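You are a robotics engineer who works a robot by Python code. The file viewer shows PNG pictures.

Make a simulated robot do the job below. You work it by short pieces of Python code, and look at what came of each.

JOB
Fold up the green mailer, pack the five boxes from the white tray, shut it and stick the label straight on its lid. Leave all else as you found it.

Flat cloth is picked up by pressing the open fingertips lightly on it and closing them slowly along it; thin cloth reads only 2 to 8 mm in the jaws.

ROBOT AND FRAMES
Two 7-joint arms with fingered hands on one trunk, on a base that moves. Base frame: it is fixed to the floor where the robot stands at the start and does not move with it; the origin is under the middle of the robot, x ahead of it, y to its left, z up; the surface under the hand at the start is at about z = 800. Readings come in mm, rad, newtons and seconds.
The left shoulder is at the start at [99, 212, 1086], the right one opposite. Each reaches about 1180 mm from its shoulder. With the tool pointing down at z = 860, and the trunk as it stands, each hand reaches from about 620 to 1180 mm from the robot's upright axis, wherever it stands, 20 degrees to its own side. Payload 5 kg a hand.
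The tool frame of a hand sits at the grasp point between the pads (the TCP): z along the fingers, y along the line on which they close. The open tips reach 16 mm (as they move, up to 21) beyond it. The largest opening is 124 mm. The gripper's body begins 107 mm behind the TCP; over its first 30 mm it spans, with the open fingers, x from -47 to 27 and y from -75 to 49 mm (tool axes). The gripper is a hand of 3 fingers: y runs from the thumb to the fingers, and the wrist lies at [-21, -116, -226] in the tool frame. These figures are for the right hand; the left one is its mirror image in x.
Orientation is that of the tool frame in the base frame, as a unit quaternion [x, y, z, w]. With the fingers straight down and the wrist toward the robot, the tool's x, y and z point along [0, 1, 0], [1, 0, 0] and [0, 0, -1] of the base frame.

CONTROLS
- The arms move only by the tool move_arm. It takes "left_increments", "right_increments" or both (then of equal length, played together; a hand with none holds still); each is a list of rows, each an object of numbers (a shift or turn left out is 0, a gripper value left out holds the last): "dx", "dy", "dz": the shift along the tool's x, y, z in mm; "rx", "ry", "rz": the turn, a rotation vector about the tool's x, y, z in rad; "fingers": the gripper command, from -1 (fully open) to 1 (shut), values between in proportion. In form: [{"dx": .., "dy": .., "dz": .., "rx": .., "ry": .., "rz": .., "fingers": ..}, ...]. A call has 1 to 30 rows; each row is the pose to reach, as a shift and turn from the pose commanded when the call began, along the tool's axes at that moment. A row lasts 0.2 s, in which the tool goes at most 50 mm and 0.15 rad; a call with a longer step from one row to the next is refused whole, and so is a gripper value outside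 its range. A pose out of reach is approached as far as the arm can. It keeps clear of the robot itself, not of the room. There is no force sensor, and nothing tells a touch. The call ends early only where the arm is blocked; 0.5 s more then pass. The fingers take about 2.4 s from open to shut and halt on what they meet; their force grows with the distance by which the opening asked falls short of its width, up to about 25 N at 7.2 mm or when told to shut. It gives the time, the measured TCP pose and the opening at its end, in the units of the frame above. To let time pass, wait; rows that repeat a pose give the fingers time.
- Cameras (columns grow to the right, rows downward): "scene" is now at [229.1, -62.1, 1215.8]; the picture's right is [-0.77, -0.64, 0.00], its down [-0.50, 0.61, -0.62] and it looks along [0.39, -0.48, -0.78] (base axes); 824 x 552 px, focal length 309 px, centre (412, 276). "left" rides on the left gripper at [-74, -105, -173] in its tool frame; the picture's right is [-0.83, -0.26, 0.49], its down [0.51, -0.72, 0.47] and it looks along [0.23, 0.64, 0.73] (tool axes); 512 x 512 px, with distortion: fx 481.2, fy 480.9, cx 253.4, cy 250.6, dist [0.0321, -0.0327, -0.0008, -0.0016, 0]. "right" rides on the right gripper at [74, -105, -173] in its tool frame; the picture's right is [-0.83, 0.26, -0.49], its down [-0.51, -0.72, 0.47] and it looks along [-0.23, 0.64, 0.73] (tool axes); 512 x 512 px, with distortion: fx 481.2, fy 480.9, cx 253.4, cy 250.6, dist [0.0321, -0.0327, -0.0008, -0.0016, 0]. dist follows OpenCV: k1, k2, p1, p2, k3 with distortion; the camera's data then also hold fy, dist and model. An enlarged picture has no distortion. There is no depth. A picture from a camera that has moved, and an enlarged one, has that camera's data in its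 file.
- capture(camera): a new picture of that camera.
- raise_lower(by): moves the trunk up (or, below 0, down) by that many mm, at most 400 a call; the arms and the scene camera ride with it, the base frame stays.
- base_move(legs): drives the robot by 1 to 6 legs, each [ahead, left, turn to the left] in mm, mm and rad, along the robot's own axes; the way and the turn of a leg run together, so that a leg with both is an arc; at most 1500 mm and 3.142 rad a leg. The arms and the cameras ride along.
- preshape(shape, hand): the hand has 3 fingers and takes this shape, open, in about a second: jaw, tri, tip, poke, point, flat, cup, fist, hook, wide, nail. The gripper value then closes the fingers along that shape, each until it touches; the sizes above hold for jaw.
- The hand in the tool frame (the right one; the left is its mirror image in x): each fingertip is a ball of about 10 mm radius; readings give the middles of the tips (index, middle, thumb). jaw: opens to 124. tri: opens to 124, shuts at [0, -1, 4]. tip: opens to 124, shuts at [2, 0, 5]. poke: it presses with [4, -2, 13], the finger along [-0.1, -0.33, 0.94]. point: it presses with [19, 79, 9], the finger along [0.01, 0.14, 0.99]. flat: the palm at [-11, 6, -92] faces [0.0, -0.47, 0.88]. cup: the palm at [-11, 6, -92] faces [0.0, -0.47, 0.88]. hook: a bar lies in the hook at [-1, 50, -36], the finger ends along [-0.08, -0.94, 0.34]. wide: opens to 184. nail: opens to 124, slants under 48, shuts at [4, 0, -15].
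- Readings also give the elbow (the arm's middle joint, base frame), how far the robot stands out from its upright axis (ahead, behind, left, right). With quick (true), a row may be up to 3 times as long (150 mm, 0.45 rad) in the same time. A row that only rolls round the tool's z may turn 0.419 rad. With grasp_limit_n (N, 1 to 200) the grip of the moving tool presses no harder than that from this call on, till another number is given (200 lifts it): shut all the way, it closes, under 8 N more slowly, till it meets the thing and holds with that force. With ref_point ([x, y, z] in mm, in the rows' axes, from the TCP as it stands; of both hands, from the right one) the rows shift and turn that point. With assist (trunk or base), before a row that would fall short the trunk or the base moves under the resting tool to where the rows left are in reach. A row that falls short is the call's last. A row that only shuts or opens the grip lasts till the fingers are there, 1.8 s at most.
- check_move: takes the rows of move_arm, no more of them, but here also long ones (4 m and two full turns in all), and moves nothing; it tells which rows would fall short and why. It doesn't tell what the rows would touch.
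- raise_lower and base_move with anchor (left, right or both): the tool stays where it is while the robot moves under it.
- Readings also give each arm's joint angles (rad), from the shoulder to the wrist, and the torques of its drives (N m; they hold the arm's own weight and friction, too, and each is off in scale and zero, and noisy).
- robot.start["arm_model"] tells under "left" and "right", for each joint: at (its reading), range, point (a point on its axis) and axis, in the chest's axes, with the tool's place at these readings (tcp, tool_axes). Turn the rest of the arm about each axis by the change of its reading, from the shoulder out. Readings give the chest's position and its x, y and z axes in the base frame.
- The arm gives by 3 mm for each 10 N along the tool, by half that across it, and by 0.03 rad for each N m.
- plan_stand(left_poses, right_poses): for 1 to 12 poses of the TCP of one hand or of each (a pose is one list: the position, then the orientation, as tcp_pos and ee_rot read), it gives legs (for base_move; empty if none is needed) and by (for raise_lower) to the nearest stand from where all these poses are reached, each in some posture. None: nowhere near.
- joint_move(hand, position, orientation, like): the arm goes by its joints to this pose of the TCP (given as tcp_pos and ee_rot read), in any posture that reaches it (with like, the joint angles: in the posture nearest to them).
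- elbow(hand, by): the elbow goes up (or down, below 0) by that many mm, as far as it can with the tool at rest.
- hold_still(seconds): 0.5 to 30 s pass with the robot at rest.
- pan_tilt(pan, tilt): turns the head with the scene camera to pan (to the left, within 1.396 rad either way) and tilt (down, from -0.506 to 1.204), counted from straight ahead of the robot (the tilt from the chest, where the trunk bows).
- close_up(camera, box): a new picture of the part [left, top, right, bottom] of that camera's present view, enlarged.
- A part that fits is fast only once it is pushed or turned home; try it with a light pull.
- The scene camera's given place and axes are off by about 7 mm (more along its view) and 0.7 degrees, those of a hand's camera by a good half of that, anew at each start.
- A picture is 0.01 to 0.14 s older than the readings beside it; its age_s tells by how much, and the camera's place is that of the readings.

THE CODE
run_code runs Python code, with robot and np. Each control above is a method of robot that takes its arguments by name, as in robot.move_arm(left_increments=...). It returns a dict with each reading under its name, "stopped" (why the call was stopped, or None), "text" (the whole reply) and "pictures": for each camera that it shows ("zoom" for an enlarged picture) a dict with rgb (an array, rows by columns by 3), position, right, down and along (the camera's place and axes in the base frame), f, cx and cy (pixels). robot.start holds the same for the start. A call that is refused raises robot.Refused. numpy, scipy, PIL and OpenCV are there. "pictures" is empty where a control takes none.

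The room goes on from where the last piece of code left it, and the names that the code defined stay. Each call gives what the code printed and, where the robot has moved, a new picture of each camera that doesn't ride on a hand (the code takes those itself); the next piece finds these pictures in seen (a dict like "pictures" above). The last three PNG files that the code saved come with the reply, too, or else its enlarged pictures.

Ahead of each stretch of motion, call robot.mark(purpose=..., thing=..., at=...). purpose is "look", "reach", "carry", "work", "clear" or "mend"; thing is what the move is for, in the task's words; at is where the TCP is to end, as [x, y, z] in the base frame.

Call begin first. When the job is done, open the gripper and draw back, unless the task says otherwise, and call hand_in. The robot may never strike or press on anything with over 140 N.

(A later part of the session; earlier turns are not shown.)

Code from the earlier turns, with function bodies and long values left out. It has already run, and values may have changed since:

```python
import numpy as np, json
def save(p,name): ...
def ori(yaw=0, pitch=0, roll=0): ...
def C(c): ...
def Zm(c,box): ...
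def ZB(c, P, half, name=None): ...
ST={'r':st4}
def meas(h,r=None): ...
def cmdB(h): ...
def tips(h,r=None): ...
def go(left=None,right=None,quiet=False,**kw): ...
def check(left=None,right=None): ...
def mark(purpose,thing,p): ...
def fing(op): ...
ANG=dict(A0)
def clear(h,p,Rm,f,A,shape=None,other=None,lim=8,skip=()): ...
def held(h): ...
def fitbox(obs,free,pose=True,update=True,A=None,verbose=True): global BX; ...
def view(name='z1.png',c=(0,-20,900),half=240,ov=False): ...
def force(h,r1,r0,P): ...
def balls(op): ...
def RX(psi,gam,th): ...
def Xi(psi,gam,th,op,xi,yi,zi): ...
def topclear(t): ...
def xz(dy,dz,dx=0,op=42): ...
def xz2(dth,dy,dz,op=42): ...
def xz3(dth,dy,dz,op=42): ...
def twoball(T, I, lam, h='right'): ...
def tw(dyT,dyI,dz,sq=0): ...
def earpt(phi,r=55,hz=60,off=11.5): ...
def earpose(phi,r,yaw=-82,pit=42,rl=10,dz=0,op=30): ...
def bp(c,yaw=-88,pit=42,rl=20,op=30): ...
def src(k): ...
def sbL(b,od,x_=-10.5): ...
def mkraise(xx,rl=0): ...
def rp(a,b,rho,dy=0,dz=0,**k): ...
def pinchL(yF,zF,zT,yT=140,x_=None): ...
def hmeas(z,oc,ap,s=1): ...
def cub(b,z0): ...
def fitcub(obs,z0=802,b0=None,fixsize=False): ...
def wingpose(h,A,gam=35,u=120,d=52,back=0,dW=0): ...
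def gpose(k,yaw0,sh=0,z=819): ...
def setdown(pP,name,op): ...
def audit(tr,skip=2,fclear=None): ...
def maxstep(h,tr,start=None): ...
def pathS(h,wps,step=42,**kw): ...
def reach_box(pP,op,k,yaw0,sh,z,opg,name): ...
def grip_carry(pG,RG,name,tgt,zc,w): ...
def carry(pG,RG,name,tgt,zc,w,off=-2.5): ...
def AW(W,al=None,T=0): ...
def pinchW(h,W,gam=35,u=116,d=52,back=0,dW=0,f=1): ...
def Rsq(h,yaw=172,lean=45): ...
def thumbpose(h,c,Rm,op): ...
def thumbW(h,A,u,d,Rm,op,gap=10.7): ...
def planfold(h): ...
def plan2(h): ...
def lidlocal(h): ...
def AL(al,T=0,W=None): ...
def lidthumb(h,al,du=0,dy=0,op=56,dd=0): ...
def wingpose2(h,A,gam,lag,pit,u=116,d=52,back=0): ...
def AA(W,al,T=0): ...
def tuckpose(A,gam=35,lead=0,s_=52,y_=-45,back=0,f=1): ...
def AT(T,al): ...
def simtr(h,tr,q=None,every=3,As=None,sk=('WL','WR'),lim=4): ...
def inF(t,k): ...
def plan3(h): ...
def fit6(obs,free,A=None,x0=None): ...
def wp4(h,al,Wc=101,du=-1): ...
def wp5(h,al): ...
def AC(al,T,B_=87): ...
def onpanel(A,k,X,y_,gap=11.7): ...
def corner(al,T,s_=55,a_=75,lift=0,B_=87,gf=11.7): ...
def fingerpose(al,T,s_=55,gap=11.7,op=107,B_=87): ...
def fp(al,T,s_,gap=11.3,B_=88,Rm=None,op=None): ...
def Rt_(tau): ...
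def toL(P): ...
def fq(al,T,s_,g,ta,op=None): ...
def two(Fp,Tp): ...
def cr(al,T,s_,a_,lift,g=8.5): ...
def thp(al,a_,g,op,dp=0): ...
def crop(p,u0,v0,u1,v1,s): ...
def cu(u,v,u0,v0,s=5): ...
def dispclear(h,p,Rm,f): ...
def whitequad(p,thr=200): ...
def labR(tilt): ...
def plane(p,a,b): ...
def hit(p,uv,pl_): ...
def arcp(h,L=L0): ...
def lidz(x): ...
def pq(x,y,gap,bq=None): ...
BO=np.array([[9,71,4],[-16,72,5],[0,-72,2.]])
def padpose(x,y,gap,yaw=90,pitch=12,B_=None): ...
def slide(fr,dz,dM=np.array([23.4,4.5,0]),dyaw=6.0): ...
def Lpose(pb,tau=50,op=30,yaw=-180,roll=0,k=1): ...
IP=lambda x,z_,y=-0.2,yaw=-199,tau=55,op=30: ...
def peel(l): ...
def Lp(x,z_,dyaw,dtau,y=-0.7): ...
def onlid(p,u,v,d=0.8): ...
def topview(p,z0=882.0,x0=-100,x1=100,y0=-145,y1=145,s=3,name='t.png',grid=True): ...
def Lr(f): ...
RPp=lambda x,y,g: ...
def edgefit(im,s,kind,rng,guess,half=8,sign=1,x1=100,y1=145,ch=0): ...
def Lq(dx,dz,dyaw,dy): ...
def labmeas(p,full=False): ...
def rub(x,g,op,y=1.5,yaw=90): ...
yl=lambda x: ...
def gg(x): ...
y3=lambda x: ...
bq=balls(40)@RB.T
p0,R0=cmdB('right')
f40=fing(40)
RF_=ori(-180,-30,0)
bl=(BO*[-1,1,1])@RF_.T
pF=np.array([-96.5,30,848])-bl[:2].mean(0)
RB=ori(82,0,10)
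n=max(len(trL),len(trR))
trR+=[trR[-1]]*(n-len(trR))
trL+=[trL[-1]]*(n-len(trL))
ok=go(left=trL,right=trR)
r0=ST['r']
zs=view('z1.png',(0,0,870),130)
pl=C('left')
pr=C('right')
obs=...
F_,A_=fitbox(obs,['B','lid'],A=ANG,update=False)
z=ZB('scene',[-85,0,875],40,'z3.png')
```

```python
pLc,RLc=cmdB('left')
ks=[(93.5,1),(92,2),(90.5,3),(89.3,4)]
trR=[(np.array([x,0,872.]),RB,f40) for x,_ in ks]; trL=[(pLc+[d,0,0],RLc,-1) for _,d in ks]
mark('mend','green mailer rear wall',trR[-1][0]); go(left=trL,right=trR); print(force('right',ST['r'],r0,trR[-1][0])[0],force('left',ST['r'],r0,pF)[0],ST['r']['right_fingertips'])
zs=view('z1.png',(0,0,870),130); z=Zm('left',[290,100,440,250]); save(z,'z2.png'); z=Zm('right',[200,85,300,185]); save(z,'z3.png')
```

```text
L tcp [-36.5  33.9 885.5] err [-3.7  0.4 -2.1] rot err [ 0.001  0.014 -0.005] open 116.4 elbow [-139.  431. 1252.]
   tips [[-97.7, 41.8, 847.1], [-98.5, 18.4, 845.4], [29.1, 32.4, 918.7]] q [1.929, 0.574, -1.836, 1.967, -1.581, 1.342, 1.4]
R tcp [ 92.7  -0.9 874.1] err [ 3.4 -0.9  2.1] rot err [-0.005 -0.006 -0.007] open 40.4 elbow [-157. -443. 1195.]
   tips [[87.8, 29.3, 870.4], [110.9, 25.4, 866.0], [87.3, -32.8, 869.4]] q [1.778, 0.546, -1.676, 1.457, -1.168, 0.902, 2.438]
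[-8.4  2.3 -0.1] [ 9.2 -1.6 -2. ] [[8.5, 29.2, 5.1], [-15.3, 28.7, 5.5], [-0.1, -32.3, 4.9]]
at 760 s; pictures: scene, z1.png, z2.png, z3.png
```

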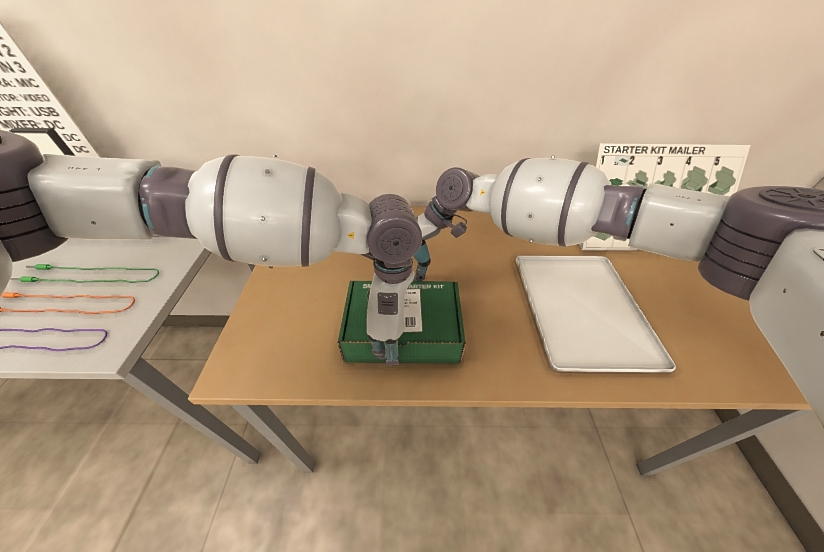

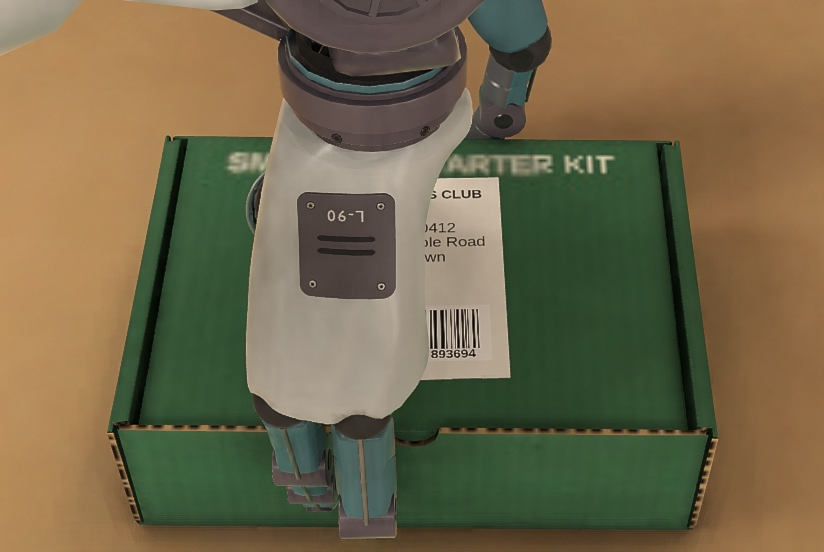

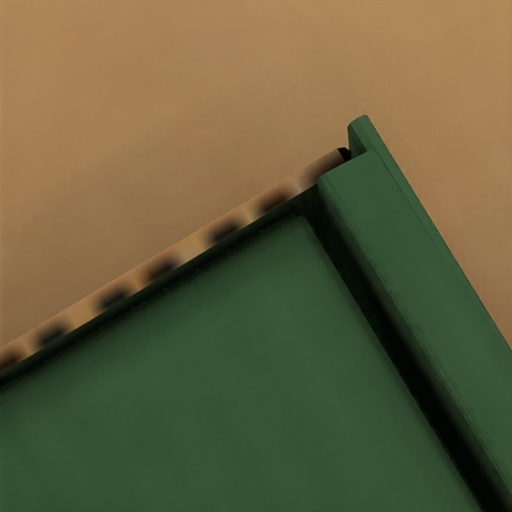

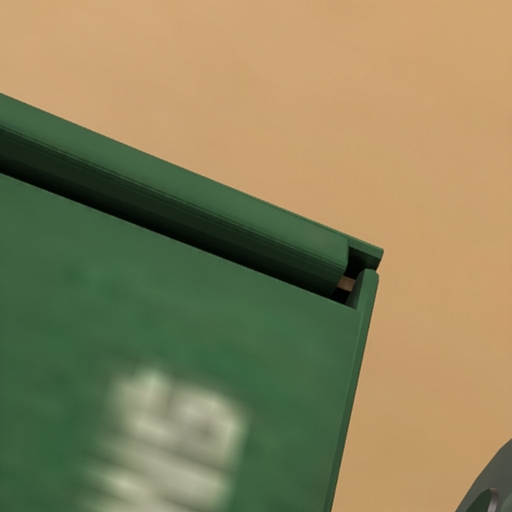

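```python
pLc,RLc=cmdB('left')
relR=[(np.array([x,0,z_]),RB,f40) for x,z_ in [(92,872),(96,872),(102,872),(111,875),(120,888)]]
relL=[(pLc+np.array(d),RLc,-1) for d in [(-2,0,0),(-5,0,0),(-9,0,0),(-15,0,3),(-21,2,15)]]
trR=relR+pathS('right',[((124,-12,930),RB,fing(58)),((100,-120,1000),ori(90,0,4),fing(100)),((60,-250,1030),ori(95,0,0),-1)],step=38,start=relR[-1])
trL=relL+pathS('left',[(pLc+[-24,20,60],RLc,-1),((-40,160,995),None,-1),((0,290,1020),ori(-170,-30,0),-1)],step=36,start=relL[-1])
n=max(len(trL),len(trR)); trR+=[trR[-1]]*(n-len(trR)); trL+=[trL[-1]]*(n-len(trL)); print(n,maxstep('left',trL),maxstep('right',trR))
ANG.update(B=89.5,lid=91.8); bad=False
for i,(a,b) in enumerate(zip(trL,trR)):
    c1=clear('left',a[0]+[4,0,0],*a[1:],ANG,other=b,lim=6); c2=clear('right',b[0]+[4,0,0],*b[1:],ANG,lim=6)
    if c1 or c2: print(i,c1,c2); bad|=i>4
ck=check(left=trL,right=trR)
if 'every row is in reach' in ck['text'] and not bad:
    mark('clear','green mailer',trR[-1][0]); go(left=trL,right=trR)
    zs=view('z1.png',(0,0,870),130)
```

```text
16 (np.float64(38.10377547107625), 0.04444370392975022) (np.float64(37.60448970600405), 0.042461534574043405)
0 {'i1-F': 1, 'i2-F': -5, 'm1-F': 5, 'm2-F': -5, 'i1-lid': 4, 'i2-lid': 6, 'i1-T': 3, 'i2-T': -2, 'm2-T': -1} {'i1-B': -1, 'i2-B': -6, 't1-B': 0, 't2-B': -5, 'i1-lid': -1, 'i2-lid': -3, 't1-lid': 0, 't2-lid': -4}
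1 {'i1-F': 4, 'i2-F': -2, 'm2-F': -2, 'i2-T': 1, 'm2-T': 2} {'i1-B': 3, 'i2-B': -2, 't1-B': 3, 't2-B': -1, 'i1-lid': 3, 'i2-lid': 1, 't1-lid': 3, 't2-lid': 0}
2 {'i2-F': 2, 'm2-F': 2, 'i2-T': 5, 'm2-T': 6} {'i2-B': 4, 't2-B': 5, 't2-lid': 6}
check 16 every row is in reach
left fingertips at the last pose, as now bent (base frame): [[505.0, -44.0, 981.0], [501.0, -67.0, 978.0], [625.0, -69.0, 1053.0]]
right fingertips at the last pose, as now bent (base frame): [[448.0, -561.0, 1027.0], [470.0, -566.0, 1027.0], [442.0, -622.0, 1029.0]]
L tcp [   2.2  290.7 1019.7] err [ 2.2  0.7 -0.3] rot err [-0.005  0.009 -0.006] open 123.6 elbow [-293.  605. 1314.]
   tips [[-57.8, 290.3, 980.8], [-53.7, 265.9, 980.2], [66.9, 300.7, 1053.2]] q [2.105, 1.063, -1.766, 1.995, -1.422, 1.529, 1.108]
R tcp [  59.1 -248.2 1033.1] err [-0.9  1.8  3.1] rot err [ 0.002 -0.008 -0.005] open 97.1 elbow [-284. -601. 1266.]
   tips [[44.7, -192.0, 1027.1], [70.7, -189.9, 1028.0], [63.7, -306.0, 1029.1]] q [1.899, 0.986, -1.532, 1.653, -1.042, 1.225, 2.023]
at 764 s; pictures: scene, z1.png
```

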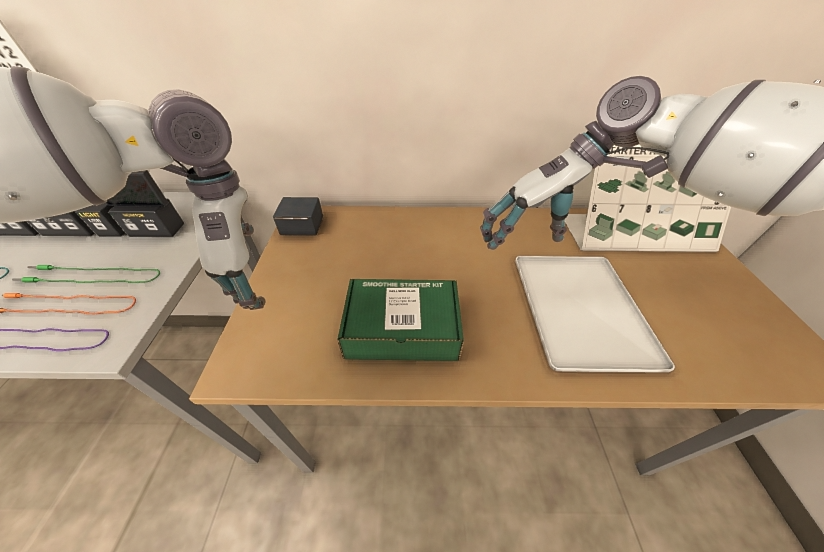

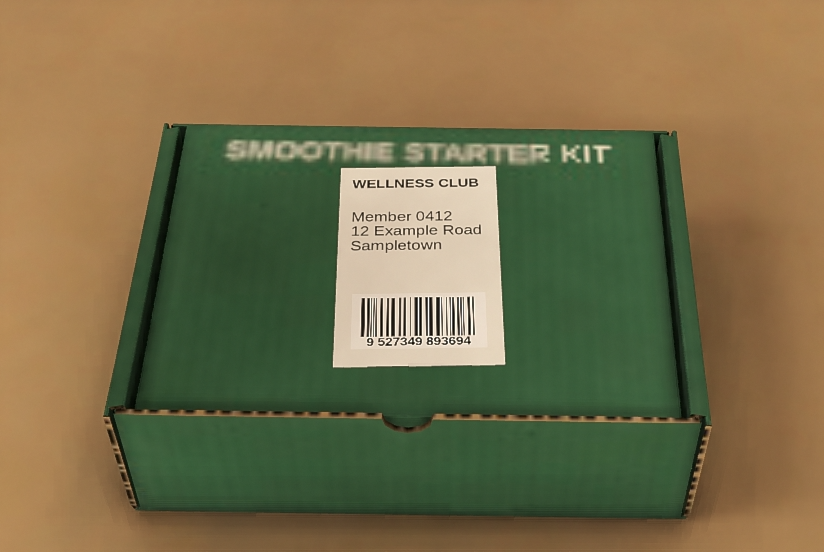

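```python
r=robot.hold_still(seconds=4); ST['r']=r; print(r['right_opening'],r['left_opening'])
zs=view('z1.png',(0,0,870),130)
obs=[(zs,'SL',(-85.3,209.5),(104,417)),(zs,'SL',(-85.3,128.5),(133,508)),(zs,'SR',(-85.3,-209.5),(712,426)),(zs,'SR',(-85.3,-128.5),(686,517)),(zs,'SL',(85.3,209.5),(164,124)),(zs,'SR',(85.3,-209.5),(677,132)),(zs,'B',(166,125.5),(174,124)),(zs,'B',(166,-125.5),(668,132))]
fitbox(obs,['B'],A=ANG)
im=topview(zs,z0=881.5,name='t0.png',s=4,grid=False)
print('label left',edgefit(im,4,'v',(-52,50,1),36,6,1),'right',edgefit(im,4,'v',(-52,50,1),-40,6,-1),'far',edgefit(im,4,'h',(-33,30,1),56,4,1),'near',edgefit(im,4,'h',(-33,30,1),-59,5,-1))
print('box back',edgefit(im,4,'h',(-110,110,1),85,4,-1),'left',edgefit(im,4,'v',(-75,75,1),130,4,-1),'right',edgefit(im,4,'v',(-75,75,1),-130,4,1),'front',edgefit(im,4,'h',(-115,115,1),-82,3,1))
zk=Zm('scene',[630,190,735,258]); save(zk,'z2.png'); zr=ZB('right',[0,0,882],75,'z3.png'); topview(zs,z0=881.5,name='t.png');
```

```text
118.5 123.6
pose [1.2 1.1] -2.05 from start [25.6 10.6] -0.62 {'B': 89.6} res [1.1 1.1 1.7 0.9 1.4 1.4 0.7 0.3]
label left (2.29, 36.1) right (2.06, -40.2) far (2.56, 59.8) near (2.13, -57.3)
box back (0.09, 86.7) left (0.09, 129.9) right (0.13, -129.8) front (-0.08, -82.4)
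at 768 s; pictures: scene, z2.png, z3.png, t.png
```

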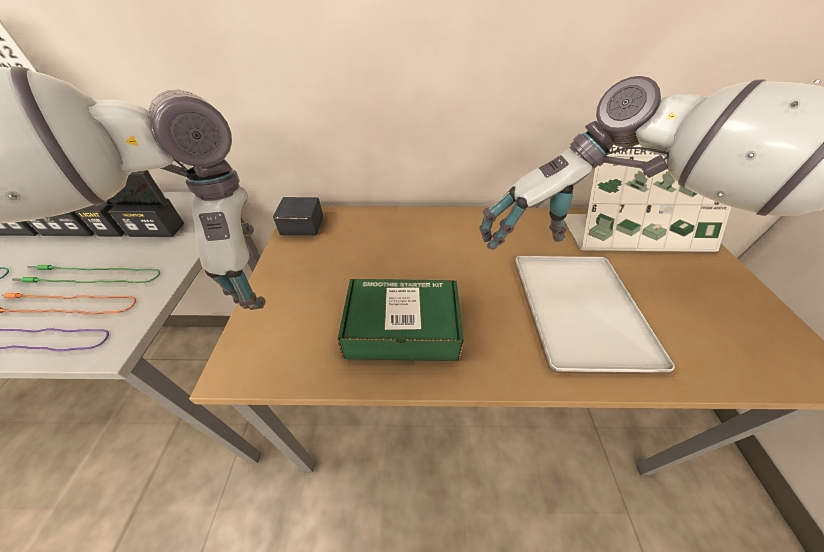

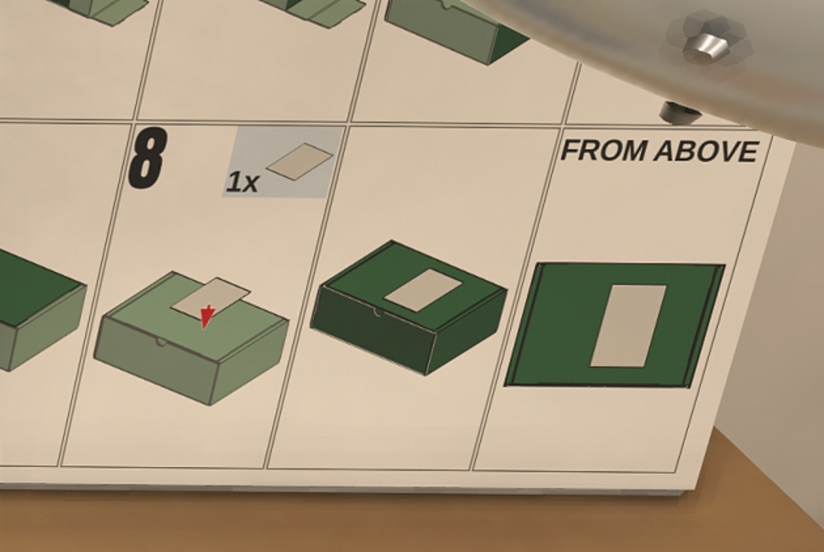

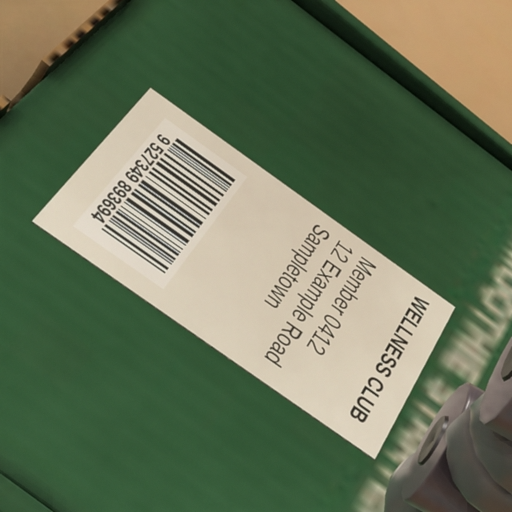

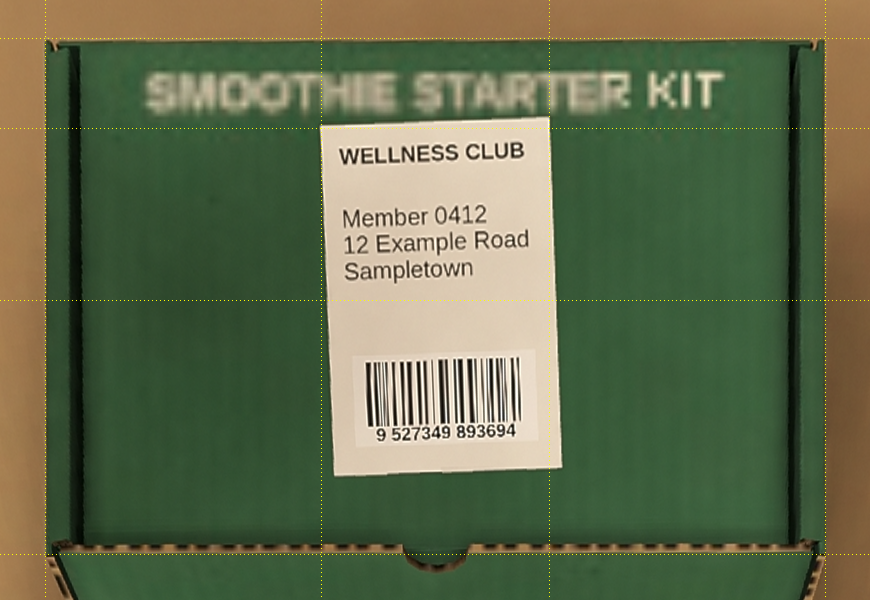

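Request:
hand_in()

```text
Handed in.
```

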